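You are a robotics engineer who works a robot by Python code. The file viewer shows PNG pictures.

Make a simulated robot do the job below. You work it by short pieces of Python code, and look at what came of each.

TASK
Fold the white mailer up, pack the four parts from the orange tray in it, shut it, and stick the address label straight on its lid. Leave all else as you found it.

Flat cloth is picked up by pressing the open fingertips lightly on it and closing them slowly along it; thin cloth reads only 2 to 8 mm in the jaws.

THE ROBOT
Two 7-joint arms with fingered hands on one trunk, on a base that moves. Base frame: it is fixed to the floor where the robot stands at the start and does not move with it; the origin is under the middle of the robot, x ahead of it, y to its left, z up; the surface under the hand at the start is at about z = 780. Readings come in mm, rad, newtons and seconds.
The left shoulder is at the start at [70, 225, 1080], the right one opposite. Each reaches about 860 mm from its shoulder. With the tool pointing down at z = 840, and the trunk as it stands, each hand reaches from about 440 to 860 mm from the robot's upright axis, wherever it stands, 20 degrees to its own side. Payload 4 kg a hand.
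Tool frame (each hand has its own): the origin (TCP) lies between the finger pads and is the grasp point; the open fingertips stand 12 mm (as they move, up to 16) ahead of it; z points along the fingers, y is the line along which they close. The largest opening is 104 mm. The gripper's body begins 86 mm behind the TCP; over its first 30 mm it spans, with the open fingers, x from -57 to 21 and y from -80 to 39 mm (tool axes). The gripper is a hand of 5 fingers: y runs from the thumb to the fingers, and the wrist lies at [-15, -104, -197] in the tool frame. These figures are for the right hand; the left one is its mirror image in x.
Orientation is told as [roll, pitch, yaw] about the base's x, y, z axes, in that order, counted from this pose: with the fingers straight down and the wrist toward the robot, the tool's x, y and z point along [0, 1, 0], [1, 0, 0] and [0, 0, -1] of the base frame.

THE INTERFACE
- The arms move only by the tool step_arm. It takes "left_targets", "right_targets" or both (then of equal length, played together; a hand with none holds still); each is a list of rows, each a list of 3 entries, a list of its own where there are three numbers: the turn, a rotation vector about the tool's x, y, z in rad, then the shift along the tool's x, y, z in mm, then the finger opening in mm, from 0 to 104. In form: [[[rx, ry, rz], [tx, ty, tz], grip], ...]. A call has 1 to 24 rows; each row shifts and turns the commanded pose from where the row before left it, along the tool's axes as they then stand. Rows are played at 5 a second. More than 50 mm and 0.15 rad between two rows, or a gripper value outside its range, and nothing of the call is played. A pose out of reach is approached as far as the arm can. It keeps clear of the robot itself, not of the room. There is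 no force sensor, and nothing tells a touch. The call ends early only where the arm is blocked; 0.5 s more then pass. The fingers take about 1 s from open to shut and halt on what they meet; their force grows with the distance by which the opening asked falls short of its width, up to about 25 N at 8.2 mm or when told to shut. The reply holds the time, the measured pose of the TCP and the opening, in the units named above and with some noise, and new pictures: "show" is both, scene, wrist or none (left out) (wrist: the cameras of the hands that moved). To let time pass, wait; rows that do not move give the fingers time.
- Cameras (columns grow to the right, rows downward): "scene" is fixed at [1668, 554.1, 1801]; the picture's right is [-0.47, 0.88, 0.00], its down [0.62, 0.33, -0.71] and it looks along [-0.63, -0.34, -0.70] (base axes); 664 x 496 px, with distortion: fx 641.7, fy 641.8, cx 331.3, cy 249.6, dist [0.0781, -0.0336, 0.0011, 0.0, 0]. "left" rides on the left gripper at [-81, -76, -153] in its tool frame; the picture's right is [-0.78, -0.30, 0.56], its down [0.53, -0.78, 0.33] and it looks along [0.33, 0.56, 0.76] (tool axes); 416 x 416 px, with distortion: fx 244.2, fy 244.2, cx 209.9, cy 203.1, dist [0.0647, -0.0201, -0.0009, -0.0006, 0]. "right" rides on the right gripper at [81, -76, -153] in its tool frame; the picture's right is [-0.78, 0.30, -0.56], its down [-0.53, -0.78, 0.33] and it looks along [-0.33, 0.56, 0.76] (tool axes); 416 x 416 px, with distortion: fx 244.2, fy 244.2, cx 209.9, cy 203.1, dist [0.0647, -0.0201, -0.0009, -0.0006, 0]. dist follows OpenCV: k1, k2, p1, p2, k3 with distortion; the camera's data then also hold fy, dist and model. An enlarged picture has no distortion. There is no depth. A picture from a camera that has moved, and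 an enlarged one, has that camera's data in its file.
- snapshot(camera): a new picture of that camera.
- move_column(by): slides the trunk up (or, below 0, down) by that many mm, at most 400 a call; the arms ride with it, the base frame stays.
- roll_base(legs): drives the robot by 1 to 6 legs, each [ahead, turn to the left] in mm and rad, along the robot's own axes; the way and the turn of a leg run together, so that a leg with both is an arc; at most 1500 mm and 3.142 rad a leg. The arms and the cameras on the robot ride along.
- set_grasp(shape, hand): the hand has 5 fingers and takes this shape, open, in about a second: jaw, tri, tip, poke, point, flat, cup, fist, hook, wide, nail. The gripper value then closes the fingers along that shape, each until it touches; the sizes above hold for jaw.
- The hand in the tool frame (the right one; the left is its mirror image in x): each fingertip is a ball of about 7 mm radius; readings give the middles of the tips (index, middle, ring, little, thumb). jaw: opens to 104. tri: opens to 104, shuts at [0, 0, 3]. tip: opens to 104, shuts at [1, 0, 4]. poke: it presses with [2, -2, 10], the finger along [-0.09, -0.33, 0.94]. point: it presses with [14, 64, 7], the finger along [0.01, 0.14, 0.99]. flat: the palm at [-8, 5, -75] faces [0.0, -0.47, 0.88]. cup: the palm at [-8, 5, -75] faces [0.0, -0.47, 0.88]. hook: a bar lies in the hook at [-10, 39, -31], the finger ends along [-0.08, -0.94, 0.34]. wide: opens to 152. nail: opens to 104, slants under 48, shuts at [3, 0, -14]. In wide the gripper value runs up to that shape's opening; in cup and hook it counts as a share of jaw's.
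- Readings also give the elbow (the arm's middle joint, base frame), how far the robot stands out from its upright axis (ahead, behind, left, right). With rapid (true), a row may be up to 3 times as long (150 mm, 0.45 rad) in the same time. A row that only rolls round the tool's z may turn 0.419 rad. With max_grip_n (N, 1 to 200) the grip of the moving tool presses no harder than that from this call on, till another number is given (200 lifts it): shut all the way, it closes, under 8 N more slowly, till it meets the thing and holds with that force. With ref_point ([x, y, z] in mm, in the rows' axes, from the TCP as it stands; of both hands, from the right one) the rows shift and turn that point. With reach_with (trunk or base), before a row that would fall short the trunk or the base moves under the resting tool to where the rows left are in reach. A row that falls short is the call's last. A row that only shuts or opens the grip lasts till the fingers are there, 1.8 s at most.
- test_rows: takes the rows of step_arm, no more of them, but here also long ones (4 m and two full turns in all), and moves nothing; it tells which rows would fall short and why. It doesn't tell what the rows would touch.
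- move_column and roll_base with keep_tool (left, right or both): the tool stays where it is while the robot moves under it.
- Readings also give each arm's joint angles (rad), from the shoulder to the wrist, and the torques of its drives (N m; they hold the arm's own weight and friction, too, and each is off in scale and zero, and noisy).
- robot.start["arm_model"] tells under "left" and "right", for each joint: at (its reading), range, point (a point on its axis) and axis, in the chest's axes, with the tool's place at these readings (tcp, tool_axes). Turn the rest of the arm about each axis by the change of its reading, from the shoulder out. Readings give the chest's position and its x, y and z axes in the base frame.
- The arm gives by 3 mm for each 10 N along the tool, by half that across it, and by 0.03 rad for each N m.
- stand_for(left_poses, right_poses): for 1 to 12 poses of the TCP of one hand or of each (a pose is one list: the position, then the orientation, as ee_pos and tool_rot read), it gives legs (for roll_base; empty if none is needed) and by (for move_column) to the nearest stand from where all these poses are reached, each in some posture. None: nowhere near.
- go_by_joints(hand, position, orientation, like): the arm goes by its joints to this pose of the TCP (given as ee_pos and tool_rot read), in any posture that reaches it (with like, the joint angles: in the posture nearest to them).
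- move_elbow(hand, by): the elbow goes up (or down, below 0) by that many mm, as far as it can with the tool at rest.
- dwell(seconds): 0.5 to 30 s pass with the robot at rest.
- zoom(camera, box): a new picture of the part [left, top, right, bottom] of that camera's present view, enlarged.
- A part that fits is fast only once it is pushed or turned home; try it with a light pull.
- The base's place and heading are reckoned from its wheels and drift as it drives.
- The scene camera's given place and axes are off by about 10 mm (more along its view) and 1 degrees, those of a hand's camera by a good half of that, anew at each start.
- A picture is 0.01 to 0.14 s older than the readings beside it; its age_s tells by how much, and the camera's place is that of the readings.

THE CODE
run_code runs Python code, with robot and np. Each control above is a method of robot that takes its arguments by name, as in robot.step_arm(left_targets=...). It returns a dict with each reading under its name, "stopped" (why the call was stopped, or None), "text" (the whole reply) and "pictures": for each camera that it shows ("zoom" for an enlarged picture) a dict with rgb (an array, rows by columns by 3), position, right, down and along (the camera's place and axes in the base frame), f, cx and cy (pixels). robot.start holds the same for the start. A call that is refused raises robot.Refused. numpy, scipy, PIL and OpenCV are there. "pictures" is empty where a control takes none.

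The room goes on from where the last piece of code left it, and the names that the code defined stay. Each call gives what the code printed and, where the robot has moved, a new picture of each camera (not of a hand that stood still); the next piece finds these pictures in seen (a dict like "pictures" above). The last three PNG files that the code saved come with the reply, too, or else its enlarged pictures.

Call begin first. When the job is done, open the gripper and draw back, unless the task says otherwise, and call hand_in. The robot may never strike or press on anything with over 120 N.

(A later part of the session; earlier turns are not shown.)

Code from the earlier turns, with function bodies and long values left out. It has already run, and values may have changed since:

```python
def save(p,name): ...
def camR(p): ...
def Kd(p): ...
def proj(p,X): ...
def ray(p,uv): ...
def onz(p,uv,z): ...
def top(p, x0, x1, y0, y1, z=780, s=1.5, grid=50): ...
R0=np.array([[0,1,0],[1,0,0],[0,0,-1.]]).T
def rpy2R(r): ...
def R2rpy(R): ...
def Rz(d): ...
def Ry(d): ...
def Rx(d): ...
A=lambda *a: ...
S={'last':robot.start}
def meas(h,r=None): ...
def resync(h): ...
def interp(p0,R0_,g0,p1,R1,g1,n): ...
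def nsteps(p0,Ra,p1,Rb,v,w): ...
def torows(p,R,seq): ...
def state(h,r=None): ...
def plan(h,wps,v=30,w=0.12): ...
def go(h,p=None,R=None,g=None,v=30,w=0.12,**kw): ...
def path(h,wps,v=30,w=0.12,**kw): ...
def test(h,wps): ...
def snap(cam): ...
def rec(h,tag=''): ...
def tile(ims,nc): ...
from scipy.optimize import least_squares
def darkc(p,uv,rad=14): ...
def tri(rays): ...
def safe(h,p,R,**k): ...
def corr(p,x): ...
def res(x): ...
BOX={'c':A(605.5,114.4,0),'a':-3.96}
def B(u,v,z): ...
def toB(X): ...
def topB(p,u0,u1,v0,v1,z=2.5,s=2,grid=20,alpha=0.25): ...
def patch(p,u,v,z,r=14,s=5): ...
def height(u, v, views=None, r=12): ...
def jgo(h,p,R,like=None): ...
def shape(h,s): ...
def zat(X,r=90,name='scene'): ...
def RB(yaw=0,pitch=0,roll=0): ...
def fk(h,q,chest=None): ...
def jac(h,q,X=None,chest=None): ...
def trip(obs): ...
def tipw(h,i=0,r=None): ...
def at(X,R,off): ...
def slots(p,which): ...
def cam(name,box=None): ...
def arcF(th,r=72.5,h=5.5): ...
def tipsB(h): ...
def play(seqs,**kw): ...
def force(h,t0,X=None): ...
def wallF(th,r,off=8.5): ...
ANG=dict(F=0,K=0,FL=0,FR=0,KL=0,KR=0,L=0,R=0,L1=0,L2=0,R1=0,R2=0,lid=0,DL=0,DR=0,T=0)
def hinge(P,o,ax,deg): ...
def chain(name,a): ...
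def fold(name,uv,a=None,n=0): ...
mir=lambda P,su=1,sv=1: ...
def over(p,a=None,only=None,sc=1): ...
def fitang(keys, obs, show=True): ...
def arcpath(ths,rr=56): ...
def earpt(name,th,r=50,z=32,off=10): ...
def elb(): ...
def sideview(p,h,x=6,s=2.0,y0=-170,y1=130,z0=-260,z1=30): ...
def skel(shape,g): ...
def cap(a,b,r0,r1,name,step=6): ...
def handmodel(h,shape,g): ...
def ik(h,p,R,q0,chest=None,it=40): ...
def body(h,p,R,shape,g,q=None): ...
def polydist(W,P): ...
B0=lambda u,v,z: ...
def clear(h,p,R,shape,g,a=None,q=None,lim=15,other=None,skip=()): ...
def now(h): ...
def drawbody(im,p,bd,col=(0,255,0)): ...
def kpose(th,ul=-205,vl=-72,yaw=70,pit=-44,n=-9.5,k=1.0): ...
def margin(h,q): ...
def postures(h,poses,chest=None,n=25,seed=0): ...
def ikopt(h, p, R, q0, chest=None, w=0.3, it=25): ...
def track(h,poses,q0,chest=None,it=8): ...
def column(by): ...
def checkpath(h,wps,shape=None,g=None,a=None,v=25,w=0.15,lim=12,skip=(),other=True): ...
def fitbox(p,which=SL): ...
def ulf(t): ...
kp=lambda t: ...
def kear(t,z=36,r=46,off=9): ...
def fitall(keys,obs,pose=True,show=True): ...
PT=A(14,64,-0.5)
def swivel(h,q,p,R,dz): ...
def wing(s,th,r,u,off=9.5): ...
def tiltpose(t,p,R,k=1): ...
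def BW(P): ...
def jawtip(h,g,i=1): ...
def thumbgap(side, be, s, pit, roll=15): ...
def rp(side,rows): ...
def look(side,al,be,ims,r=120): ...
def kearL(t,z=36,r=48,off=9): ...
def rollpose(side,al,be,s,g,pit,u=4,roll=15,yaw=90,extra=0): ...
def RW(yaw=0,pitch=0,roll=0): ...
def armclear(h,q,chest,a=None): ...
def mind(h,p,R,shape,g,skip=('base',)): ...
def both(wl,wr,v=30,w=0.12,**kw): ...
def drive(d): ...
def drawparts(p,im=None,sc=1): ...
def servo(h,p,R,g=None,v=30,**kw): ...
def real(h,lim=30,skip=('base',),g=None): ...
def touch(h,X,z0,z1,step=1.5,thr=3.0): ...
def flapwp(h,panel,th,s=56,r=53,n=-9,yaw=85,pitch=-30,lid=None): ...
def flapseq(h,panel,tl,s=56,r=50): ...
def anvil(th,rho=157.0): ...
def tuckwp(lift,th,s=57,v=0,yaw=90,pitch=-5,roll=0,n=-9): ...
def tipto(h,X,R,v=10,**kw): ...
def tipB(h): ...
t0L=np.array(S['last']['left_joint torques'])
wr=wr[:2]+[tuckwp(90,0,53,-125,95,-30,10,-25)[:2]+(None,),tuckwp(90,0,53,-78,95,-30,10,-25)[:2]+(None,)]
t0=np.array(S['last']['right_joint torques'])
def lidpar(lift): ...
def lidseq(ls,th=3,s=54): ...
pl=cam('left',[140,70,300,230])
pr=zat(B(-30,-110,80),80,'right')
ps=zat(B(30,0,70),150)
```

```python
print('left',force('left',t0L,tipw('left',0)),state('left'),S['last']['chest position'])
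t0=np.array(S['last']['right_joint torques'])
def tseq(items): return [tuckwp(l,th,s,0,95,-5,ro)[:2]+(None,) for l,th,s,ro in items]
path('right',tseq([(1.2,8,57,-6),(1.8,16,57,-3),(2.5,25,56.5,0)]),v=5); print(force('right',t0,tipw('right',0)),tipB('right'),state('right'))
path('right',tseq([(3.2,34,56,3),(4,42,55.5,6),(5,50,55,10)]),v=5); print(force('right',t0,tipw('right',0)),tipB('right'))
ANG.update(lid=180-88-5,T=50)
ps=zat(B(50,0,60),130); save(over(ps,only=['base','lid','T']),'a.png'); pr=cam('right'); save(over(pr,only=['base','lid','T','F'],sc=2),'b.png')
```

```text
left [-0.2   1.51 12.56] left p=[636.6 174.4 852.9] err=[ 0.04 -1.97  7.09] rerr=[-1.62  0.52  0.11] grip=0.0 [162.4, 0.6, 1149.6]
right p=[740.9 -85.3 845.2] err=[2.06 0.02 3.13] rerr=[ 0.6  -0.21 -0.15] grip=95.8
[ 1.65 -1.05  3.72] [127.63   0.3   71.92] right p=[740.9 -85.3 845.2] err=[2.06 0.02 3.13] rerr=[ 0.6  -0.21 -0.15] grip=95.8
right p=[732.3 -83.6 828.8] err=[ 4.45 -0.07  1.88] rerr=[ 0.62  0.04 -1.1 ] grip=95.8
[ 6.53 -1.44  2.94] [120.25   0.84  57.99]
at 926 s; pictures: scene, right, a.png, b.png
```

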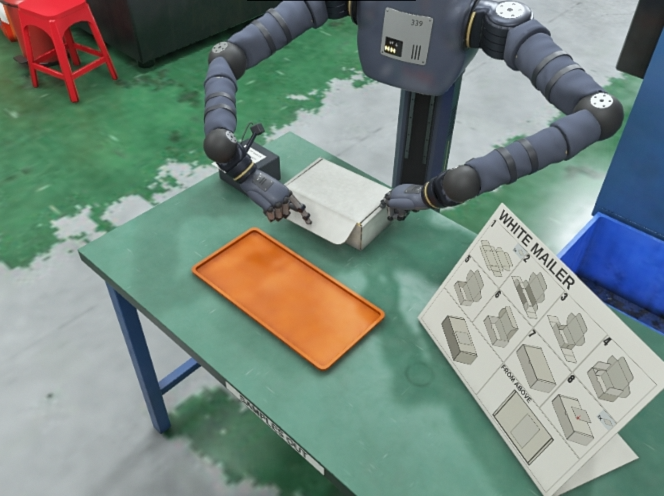

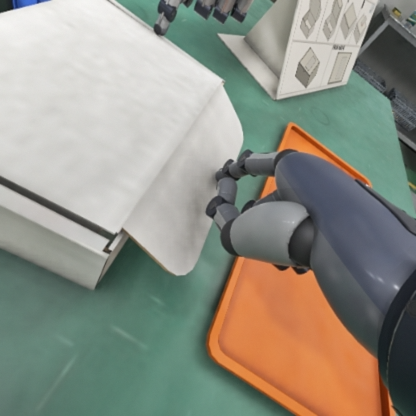

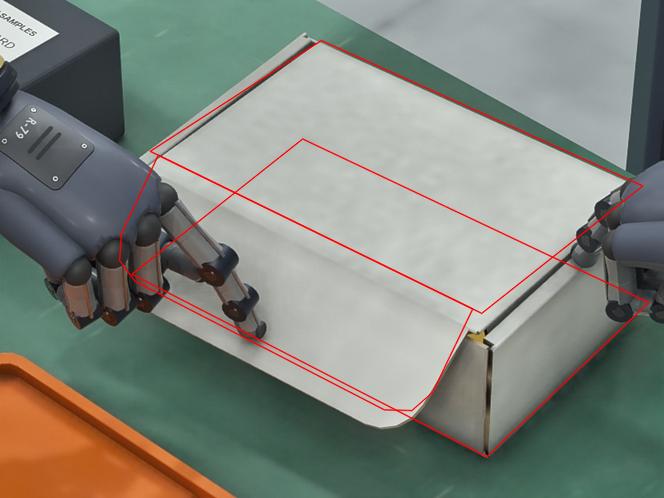

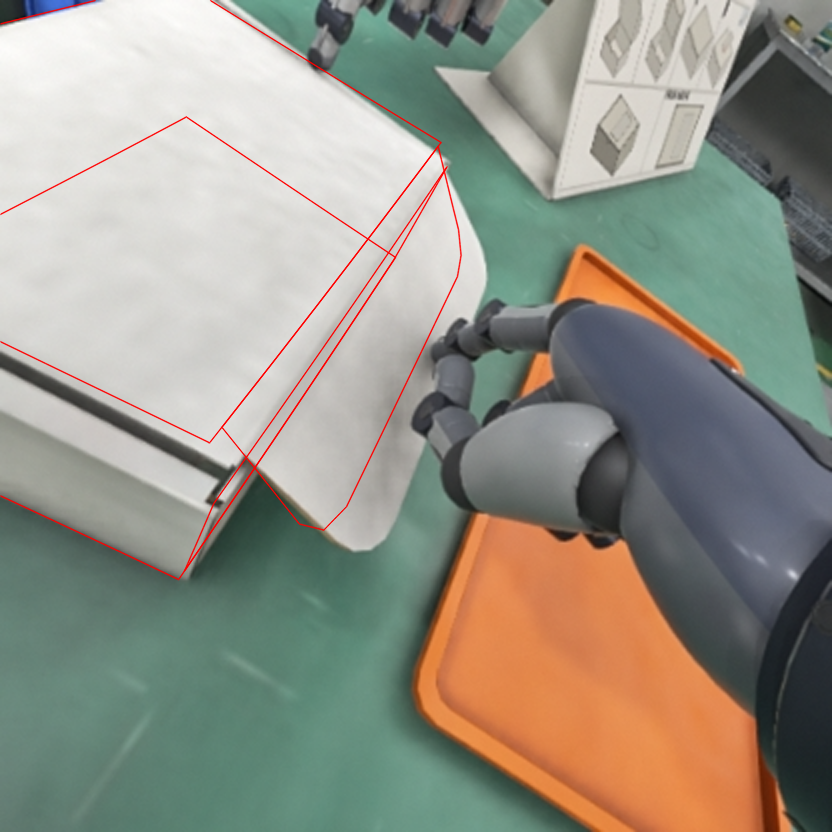

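```python
s1=zat(B(95,105,60),55); r1=zat(B(90,-105,65),55,'right'); l1=zat(B(85,108,70),60,'left'); s2=zat(B(-76,110,75),40)
save(tile([s1,r1],2),'a.png'); save(tile([s2,l1],2),'b.png')
```

```text
at 926 s; pictures: a.png, b.png
```

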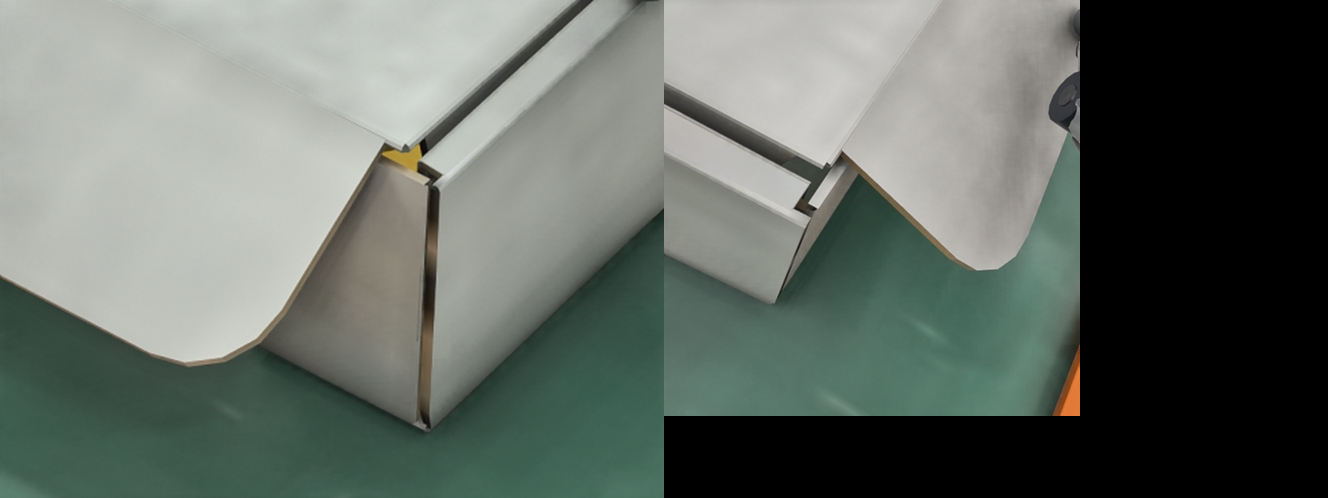

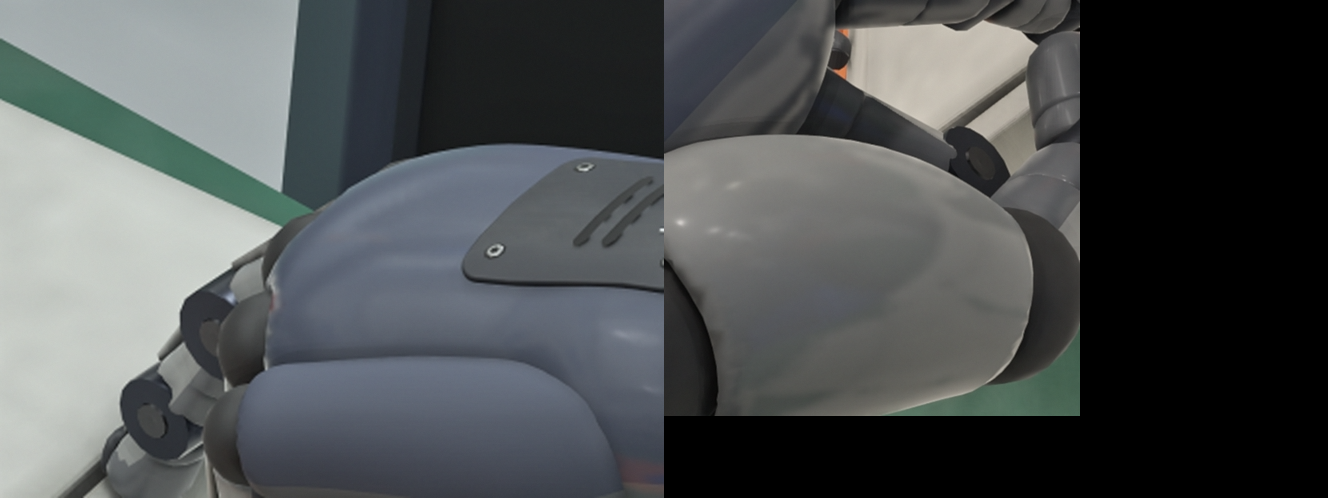

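```python
def onv(p,uv,v):
    d=ray(p,uv); o=np.array(p['position'],float); n=Rz(BOX['a'])@A(0,1,0)
    return toB(o+d*((v-toB(o)[1])/(d@n))[:,None]).round(1)
print('crease end, side end',onv(s1,[(382,143),(275,319)],102))
print('lid corner',onv(s1,[(403,146)],107.5))
print('tuck tip',onv(s1,[(150,352)],78),onv(s1,[(187,363)],86))
print('front wall top/bottom',onv(s1,[(427,184),(421,425)],117.5))
print('side wall top/bottom outer',onv(s1,[(440,192),(430,431)],121))
print('R crease end, side end',onv(r1,[(843-664,149),(957-664,258)],-102))
print('R lid corner',onv(r1,[(826-664,166)],-107.5))
print('R front wall top/bottom',onv(r1,[(816-664,209),(785-664,290)],-117.5))
print('R side wall',onv(r1,[(808-664,220),(775-664,303)],-121))
```

```text
crease end, side end [[ 73.1 102.   75.9]
 [112.4 102.   51.7]]
lid corner [[ 72.9 107.5  77.8]]
tuck tip [[126.2  78.   38.3]] [[123.1  86.   37.2]]
front wall top/bottom [[ 77.8 117.5  75.4]
 [ 75.3 117.5   0.1]]
side wall top/bottom outer [[ 77.7 121.   74.9]
 [ 76.8 121.    1.4]]
R crease end, side end [[  77.9 -102.    80.8]
 [ 115.7 -102.    57.5]]
R lid corner [[  77.  -107.5   80.9]]
R front wall top/bottom [[  80.5 -117.5   82.5]
 [  81.  -117.5   16.8]]
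R side wall [[  80.6 -121.    84.5]
 [  80.4 -121.    13.7]]
at 926 s; pictures: none, as the robot has not moved
```

```python
ANG.update(K=90,lid=89,T=36,F=90)
def measure_lid(show=True,r=60):
    s=zat(B(85,105,80),r); return s
def solve(X,s):
    f=lambda x: toB(tuckwp(x[0],x[1],s)[3])[[0,2]]-X[[0,2]]
    return least_squares(f,[10,60]).x.round(1)
print(solve(tipB('right'),50))
def tseq(items,lead=(0,0)):
    out=[]
    for l,th,s,ro in items:
        p,R,_,_=tuckwp(l,th,s,0,95,-5,ro); out.append((p+Rz(BOX['a'])@A(lead[0],0,lead[1]),R,None))
    return out
path('right',tseq([(3,47,50,14),(4.2,54,50,19),(5.5,61,50,24)],lead=(-3.5,-1.5)),v=4)
print(force('right',t0,tipw('right',0)),tipB('right'),solve(tipB('right'),50),tipB('left'))
l_,t_=solve(tipB('right'),50); ANG.update(lid=90-l_,T=t_)
ps=zat(B(50,0,60),130); save(over(ps,only=['base','lid','T']),'a.png'); s1=zat(B(95,105,60),55); save(over(s1,only=['lid','T','F']),'b.png')
```

```text
[ 0.1 30.3]
right p=[720.6 -80.7 822.2] err=[4.31 0.96 2.23] rerr=[ 0.67 -0.1  -1.29] grip=0.0
[ 9.48 -0.09  0.11] [109.57   1.82  54.64] [ 5.3 57.6] [ -7.21 116.75  81.79]
at 927 s; pictures: scene, right, a.png, b.png
```

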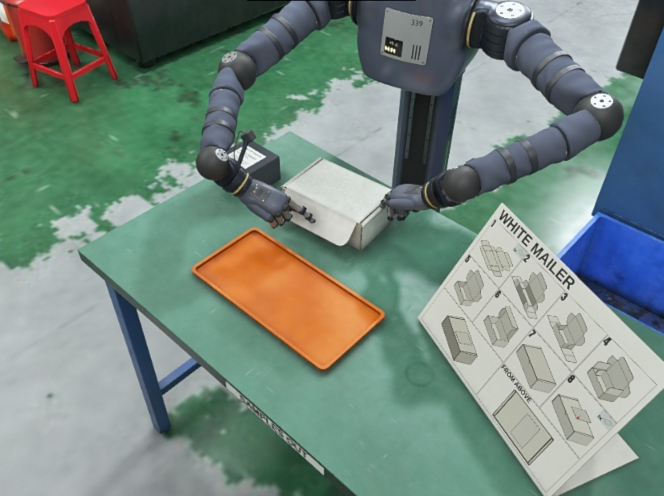

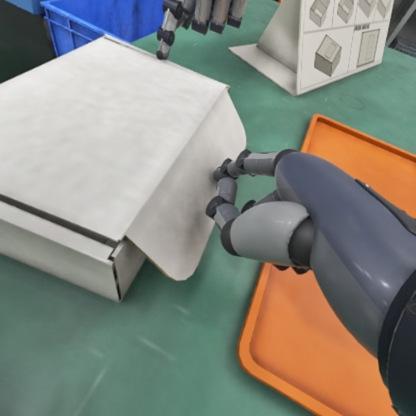

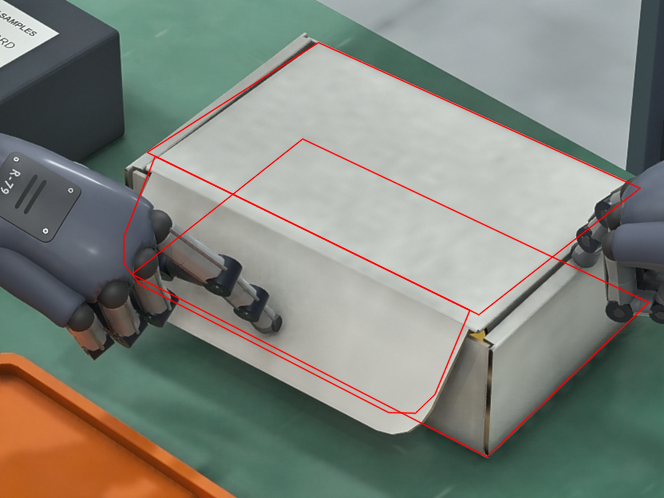

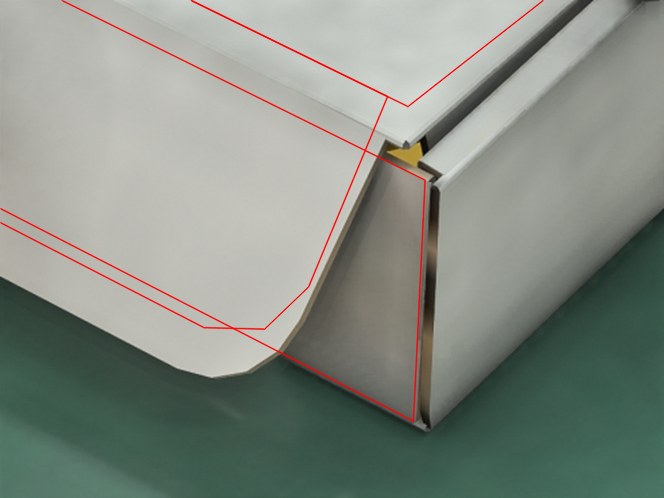

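```python
s1=zat(B(78,108,75),20); r1=zat(B(78,-108,72),28,'right'); s3=zat(B(78,-108,75),30); r2=zat(B(105,0,55),45,'right')
save(tile([s1,r1,s3,r2],2),'a.png')
s=zat(B(95,105,60),55)
print(onv(s,[(385,139),(300,318)],102),onv(s,[(405,143)],107.5),onv(s,[(177,368)],78))
```

```text
[[ 72.  102.   76.3]
 [102.8 102.   44.9]] [[ 72.2 107.5  78.2]] [[115.9  78.   25.7]]
at 927 s; pictures: a.png
```

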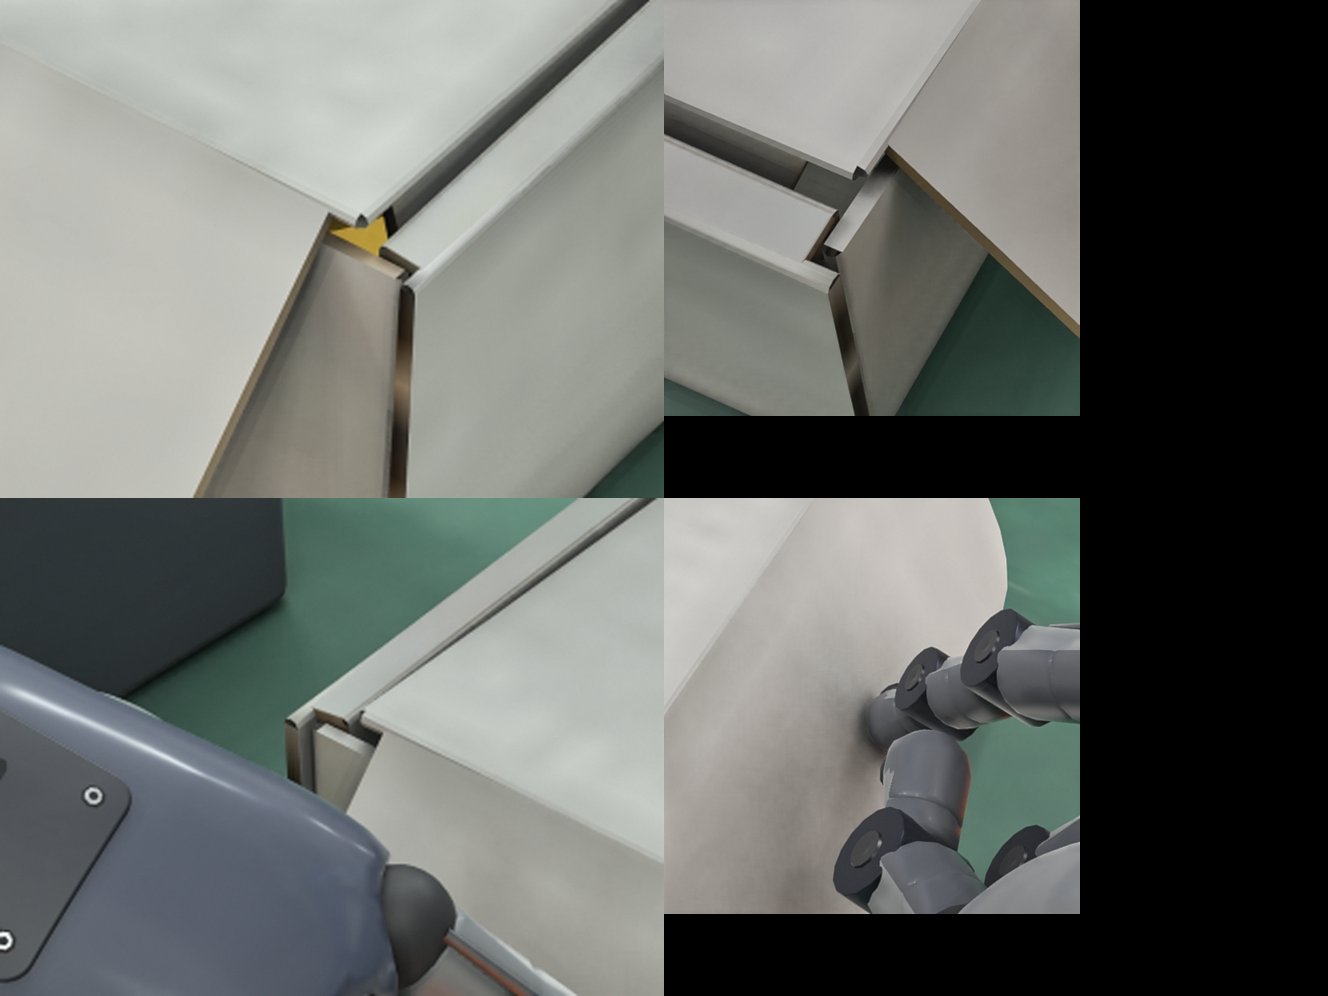

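```python
def look(tag=''):
    s=zat(B(90,105,70),65); return s
path('right',tseq([(0.6,42,43,24),(0.6,40,58,24)]),v=5); print(tipB('right'),state('right'))
t1=np.array(S['last']['right_joint torques']); sa=look()
path('right',tseq([(1,52,58,24),(2,61,57,24)],lead=(-2.5,-1)),v=4); print(force('right',t1,tipw('right',0)),tipB('right')); sb=look()
path('right',tseq([(4.5,71,56,24)],lead=(-3,-0.5)),v=4); print(force('right',t1,tipw('right',0)),tipB('right'),solve(tipB('right'),56)); sc=look()
l_,t_=solve(tipB('right'),56); ANG.update(lid=90-l_,T=t_)
save(tile([sa,sb,over(sc,only=['lid','T']),cam('right')],2),'a.png')
```

```text
right p=[734.1 -81.8 818.3] err=[-0.97  2.6   3.31] rerr=[ 0.68  0.08 -0.35] grip=0.0
[122.11   2.4   50.77] right p=[734.1 -81.8 818.3] err=[-0.97  2.6   3.31] rerr=[ 0.68  0.08 -0.35] grip=0.0
right p=[724.2 -81.1 808.6] err=[5.01 0.98 5.33] rerr=[ 1.19 -0.02 -1.05] grip=96.0
[ 6.28 -3.35  4.63] [112.96   1.76  41.63]
right p=[717.1 -80.2 810. ] err=[5.19 0.82 3.28] rerr=[ 0.39 -0.02 -1.51] grip=96.0
[ 8.49 -1.92 -0.59] [106.28   1.94  42.13] [ 4.7 66.7]
at 931 s; pictures: scene, right, left, a.png
```

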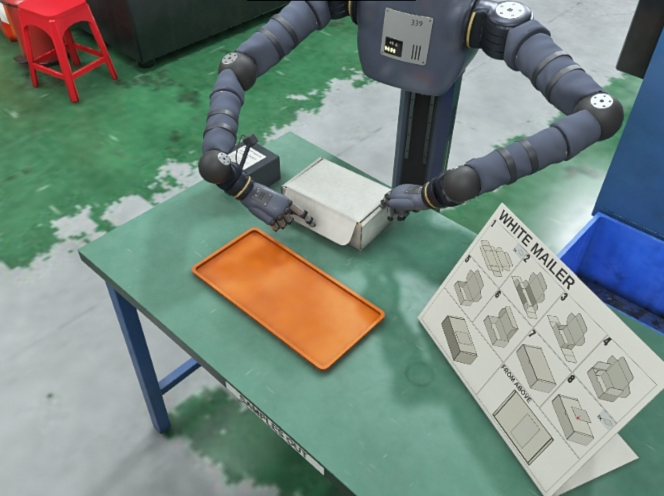

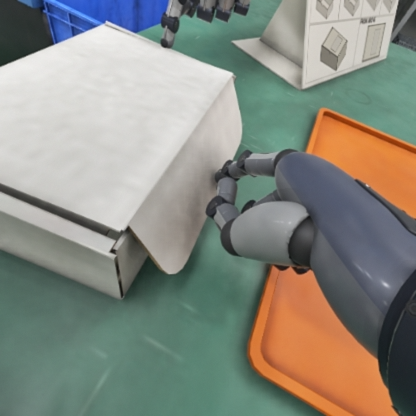

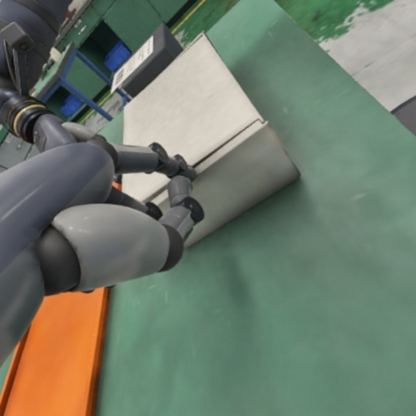

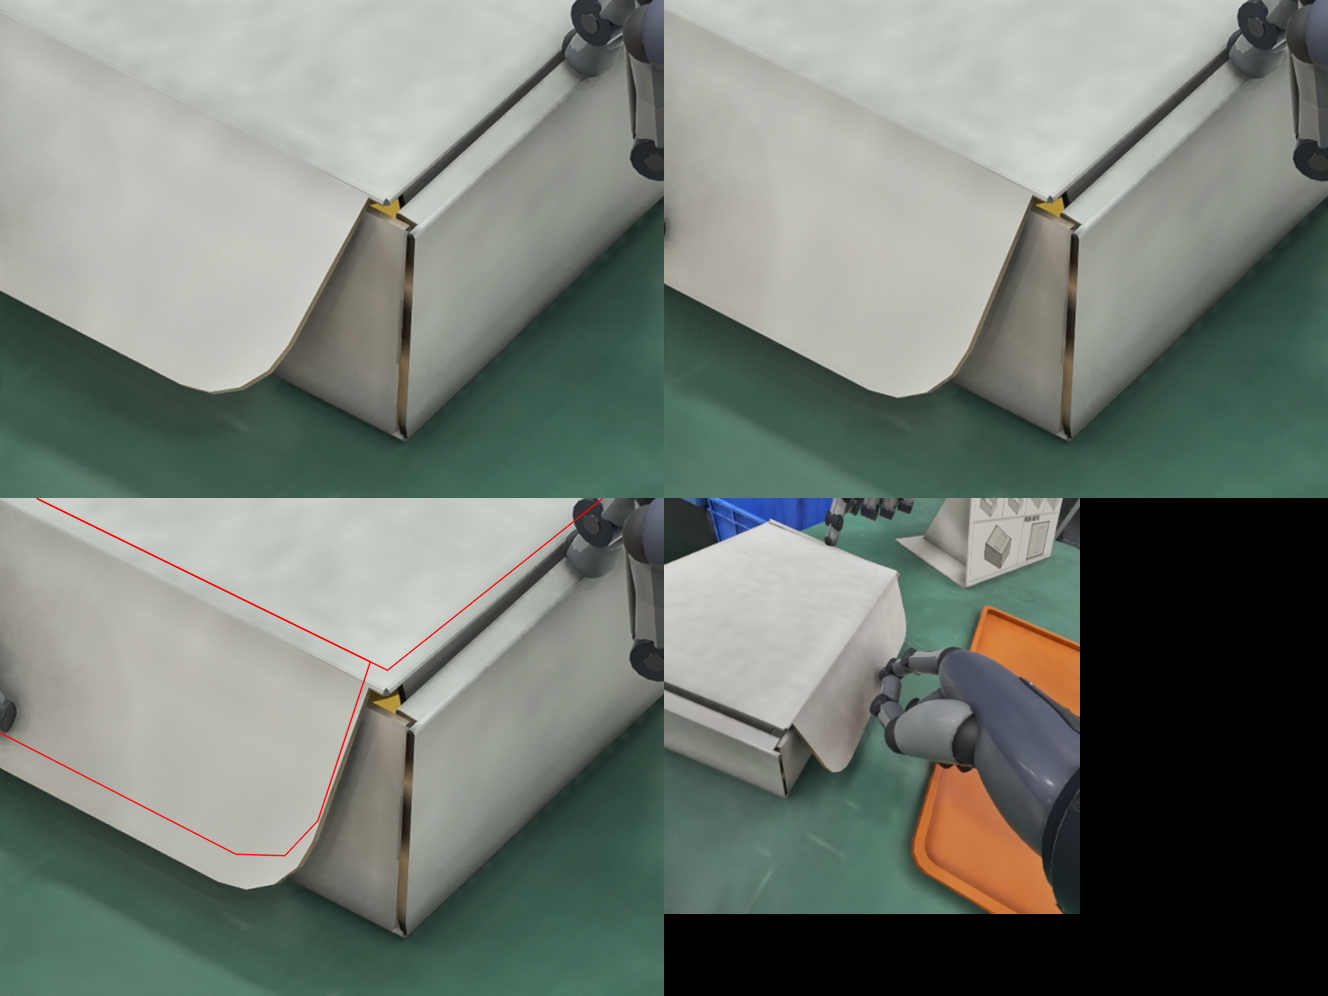

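```python
path('right',tseq([(2,60,52,22),(1,45,52,16),(1,32,52,10),(5,28,52,6)]),v=6); print(tipB('right'),state('right')); sa=zat(B(50,0,90),150)
path('right',tseq([(14,27,52,2),(24,26,52,-4),(34,26,52,-10),(42,26,52,-12)]),v=10); robot.dwell(seconds=1.0); print(tipB('right'),tipB('left'))
sb=zat(B(50,0,110),150); save(tile([sa,sb],2),'a.png')
```

```text
right p=[737.  -83.9 850. ] err=[0.38 0.98 1.58] rerr=[-0.25 -0.14  0.19] grip=96.0
[123.32   0.99  77.22] right p=[737.  -83.9 850. ] err=[0.38 0.98 1.58] rerr=[-0.25 -0.14  0.19] grip=96.0
right p=[697.  -78.4 974.9] err=[1.63 0.86 0.38] rerr=[ 0.15 -0.15  0.08] grip=96.0
[ 83.12   1.05 198.21] [ -6.92 118.18  80.49]
at 939 s; pictures: scene, right, left, a.png
```

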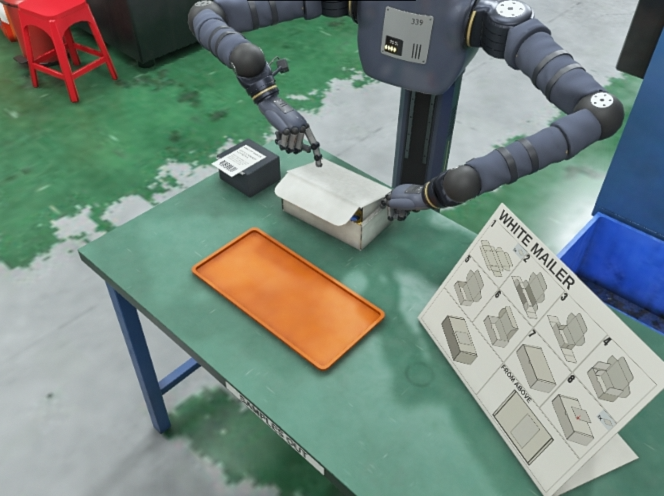

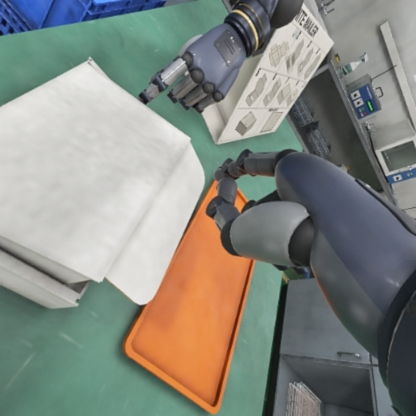

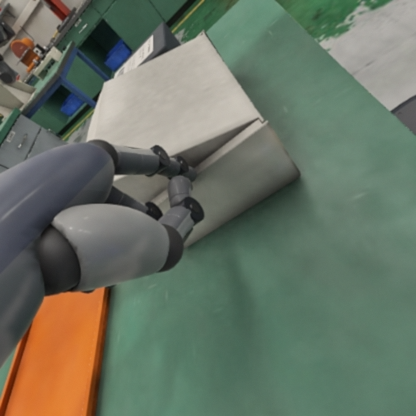

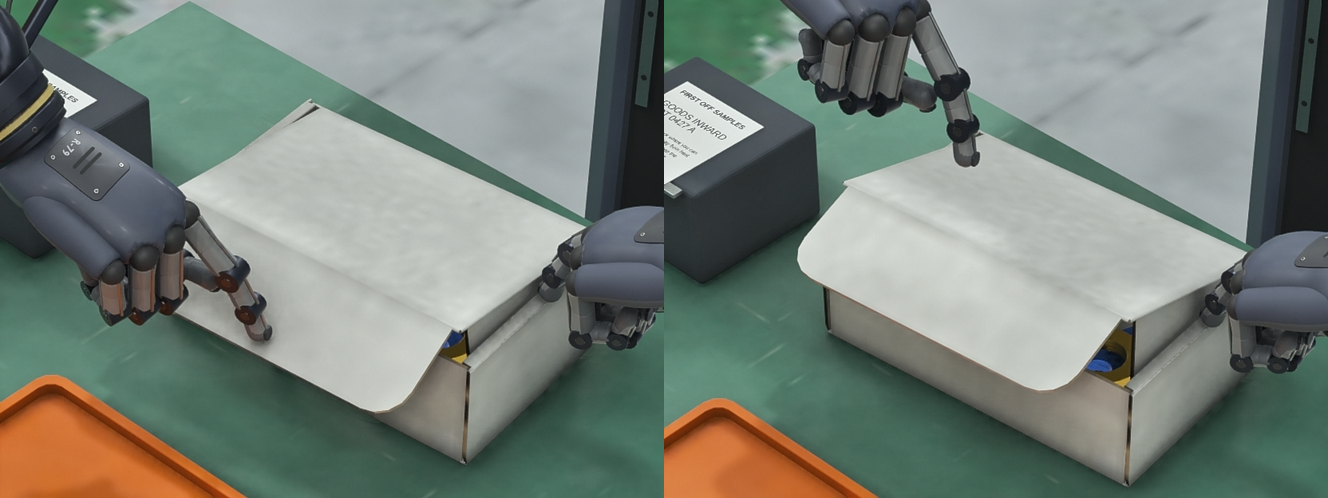

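```python
s1=zat(B(95,105,100),65); save(s1,'a.png')
ANG.update(lid=75,T=30)
fitall(['lid','T'],[(sb,'lid',(-299,107.5),-1.5,(1136-664,321)),(sb,'lid',(-299,-107.5),-1.5,(845-664,184)),(sb,'T',(-364,82),-1.5,(1026-664,388)),(sb,'T',(-364,-82),-1.5,(803-664,275))],pose=False)
save(tile([over(sb,only=['lid','T','DL']),over(s1,only=['lid','T','DL','F'])],2),'a.png')
```

```text
box [604.39  -2.82] -8.29 {'lid': 73.6, 'T': 32.8} res mm [-4.6  0.3 -1.6  0.4  0.4 -1.6  3.5  0.2]
at 939 s; pictures: a.png
```

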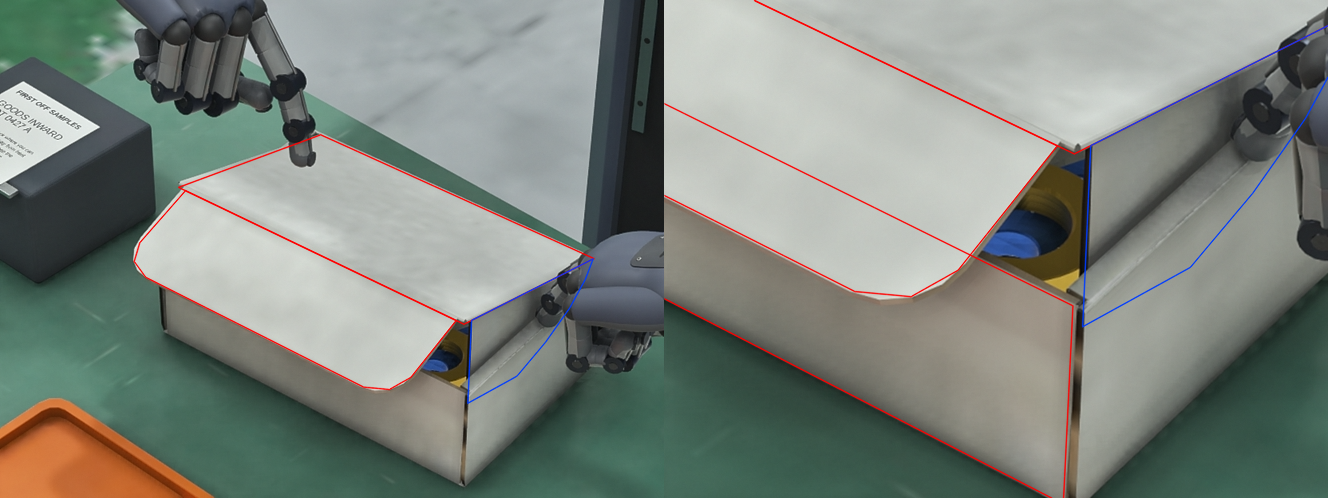

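```python
RE=Rz(BOX['a'])@Ry(3)@Rz(115)@R0
def edge(a=None): return toB(BW(fold('T',[(-364,0)],a or ANG)))[0]
print(edge())
wr=[(at(B(150,0,175),RE,PT),RE,None),(at(B(150,0,87),RE,PT),RE,None)]
checkpath('right',wr,lim=14); 
def solveE(u,z):
    return least_squares(lambda x: edge(dict(ANG,lid=90-x[0],T=x[1]))[[0,2]]-A(u,z),[20,60]).x
q=np.array(S['last']['right_joint angles'])
for u in (125,110,95,80,68):
    l,t=solveE(u,99); p=at(B(u+7,0,87),RE,PT); q,e=ikopt('right',p,RE,q)
    print(u,round(l,1),round(t,1),round(e,3),clear('right',p,RE,'point',0,dict(ANG,lid=90-l,T=t),q,12))
path('right',wr,v=20); print(tipB('right'),toB(tipw('right',0)))
save(tile([zat(B(135,0,95),60),zat(B(135,0,95),50,'right')],2),'a.png')
```

```text
[128.8    0.    98.55]
  end q [ 1.34  0.25 -1.32  0.7   1.95 -1.48 -1.47] elbow [ 549.3  -288.48 1081.4 ]
   every row is in reach
125 18.8 40.4 0.0 T:idx3=0
110 25.2 62.5 0.0 T:idx3=0
95 29.6 79.4 0.0 T:idx3=0
80 32.9 94.0 0.0 F:idx3=7 T:idx3=0
68 34.8 104.9 0.0 F:idx3=3 T:idx3=0
right p=[786.6 -80.5 865.6] err=[2.05 1.21 1.18] rerr=[-0.13 -0.01  0.06] grip=96.0
[151.79   1.45  88.05] [152.34   0.85  86.92]
at 941 s; pictures: scene, right, a.png
```

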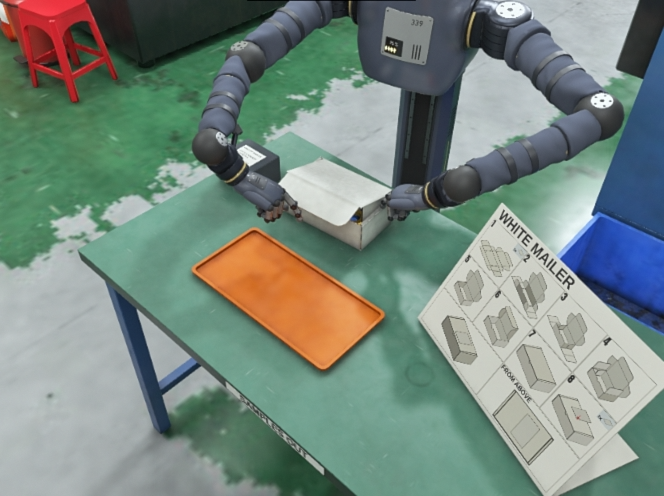

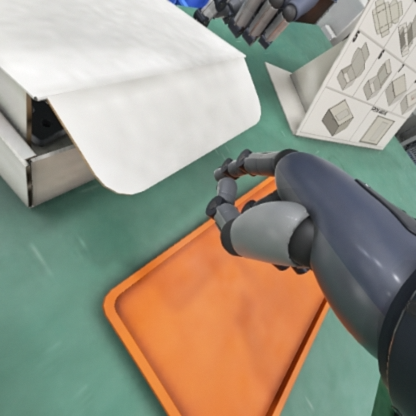

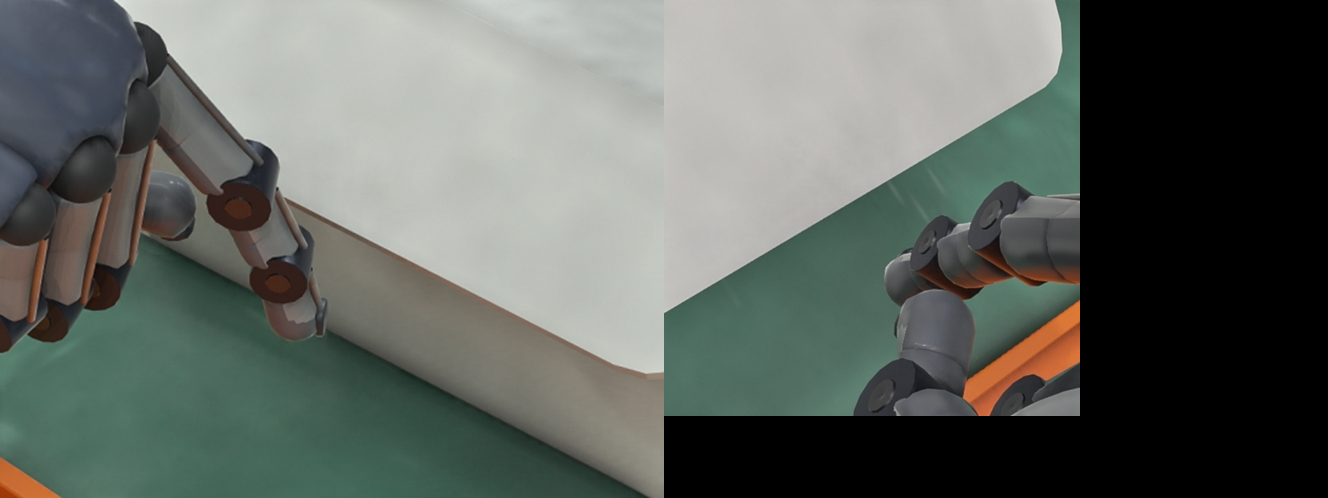

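```python
sa,ra=zat(B(135,0,95),60),zat(B(135,0,95),50,'right')
def line2(pa,ua,pb,ub,v=0):
    N=[];d=[]
    for p,u in ((pa,ua),(pb,ub)):
        r=ray(p,u); n=np.cross(r[0],r[1]); N.append(n); d.append(n@p['position'])
    n=Rz(BOX['a'])@A(0,1,0); N.append(n); d.append(n@B(0,v,0))
    return toB(np.linalg.solve(np.array(N),np.array(d))).round(1)
print(line2(sa,[(290,195),(612,364)],ra,[(0,313),(383,87)]))
tipto('right',B(139,-1,86),RE,v=6); t0=np.array(S['last']['right_joint torques']); print(tipB('right'))
ims=[]
for u in (128,116,105):
    tipto('right',B(u,-1,86),RE,v=4); print(u,tipB('right'),force('right',t0,tipw('right',0)))
    l,t=solveE(tipB('right')[0]-7,98.5); ims.append(over(zat(B(90,30,100),120),dict(ANG,lid=90-l,T=t),only=['lid','T']))
ims.append(over(cam('right'),dict(ANG,lid=90-l,T=t),only=['lid','T']))
save(tile(ims,2),'a.png')
```

```text
[132.6  -0.  103.5]
right p=[774.  -79.1 864. ] err=[0.47 2.01 0.58] rerr=[-0.13 -0.19 -0.11] grip=96.0
[139.27   1.14  86.35]
right p=[763.7 -79.  863.7] err=[1.06 0.53 0.28] rerr=[-0.05 -0.04 -0.4 ] grip=96.0
128 [129.33  -0.05  86.2 ] [2.83 0.04 0.55]
right p=[752.5 -76.9 865. ] err=[1.73 0.9  1.58] rerr=[-0.04 -0.1  -0.63] grip=96.0
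116 [118.16   0.57  87.49] [ 3.24 -0.17  0.57]
right p=[743.4 -75.1 863. ] err=[ 3.52  1.11 -0.42] rerr=[-0.04 -0.1  -0.68] grip=96.0
105 [108.94   1.08  85.49] [ 3.87 -1.02  0.72]
at 945 s; pictures: scene, right, a.png
```

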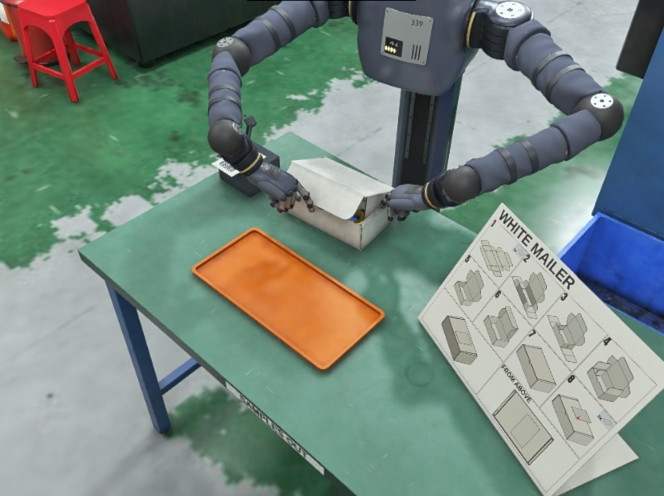

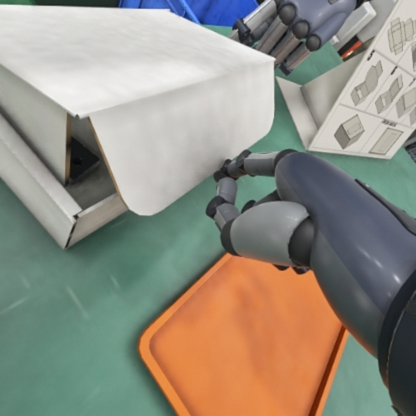

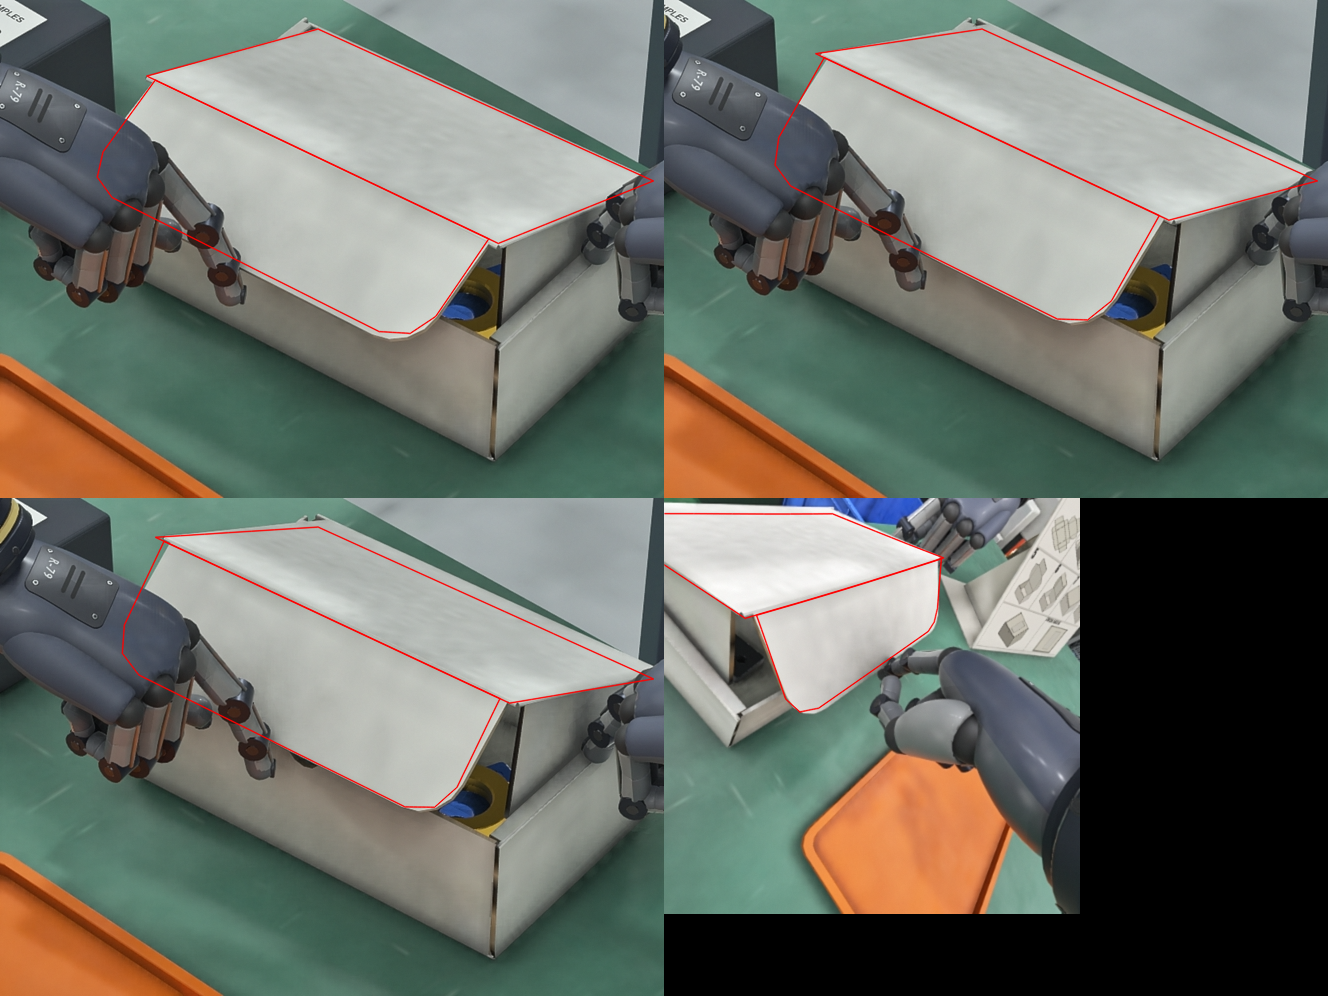

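```python
ims=[]
for u in (93,82,72):
    tipto('right',B(u,-1,86),RE,v=4); print(u,tipB('right'),force('right',t0,tipw('right',0)))
    ANG['K']=87.5
    l,t=solveE(tipB('right')[0]-7,98.5); l-=2.5; ANG.update(lid=90-l-2.5,T=t); print(ANG['lid'],t); ims.append(over(zat(B(70,30,100),120),only=['lid','T']))
ims.append(over(cam('right'),only=['lid','T','F']))
save(tile(ims,2),'a.png')
save(tile([zat(B(72,90,90),45),zat(B(72,-95,85),45,'right')],2),'b.png')
```

```text
right p=[731.1 -72.3 863.4] err=[ 3.09  2.18 -0.02] rerr=[-0.04 -0.1  -0.63] grip=0.0
93 [96.32  2.03 85.89] [ 3.38 -1.24  0.67]
62.40293337039772 81.99387808098267
right p=[720.9 -72.4 863.6] err=[3.78 0.49 0.18] rerr=[-0.04 -0.1  -0.63] grip=0.0
82 [86.24  0.47 86.09] [ 2.73 -1.23  0.73]
60.21581006995041 91.79790128492483
right p=[709.7 -71.1 863.2] err=[ 2.47  0.35 -0.22] rerr=[-0.09 -0.11 -0.51] grip=96.0
72 [74.86  0.06 85.62] [ 2.65 -1.35  0.53]
58.265764927666964 102.20398693367908
at 948 s; pictures: scene, right, left, a.png, b.png
```

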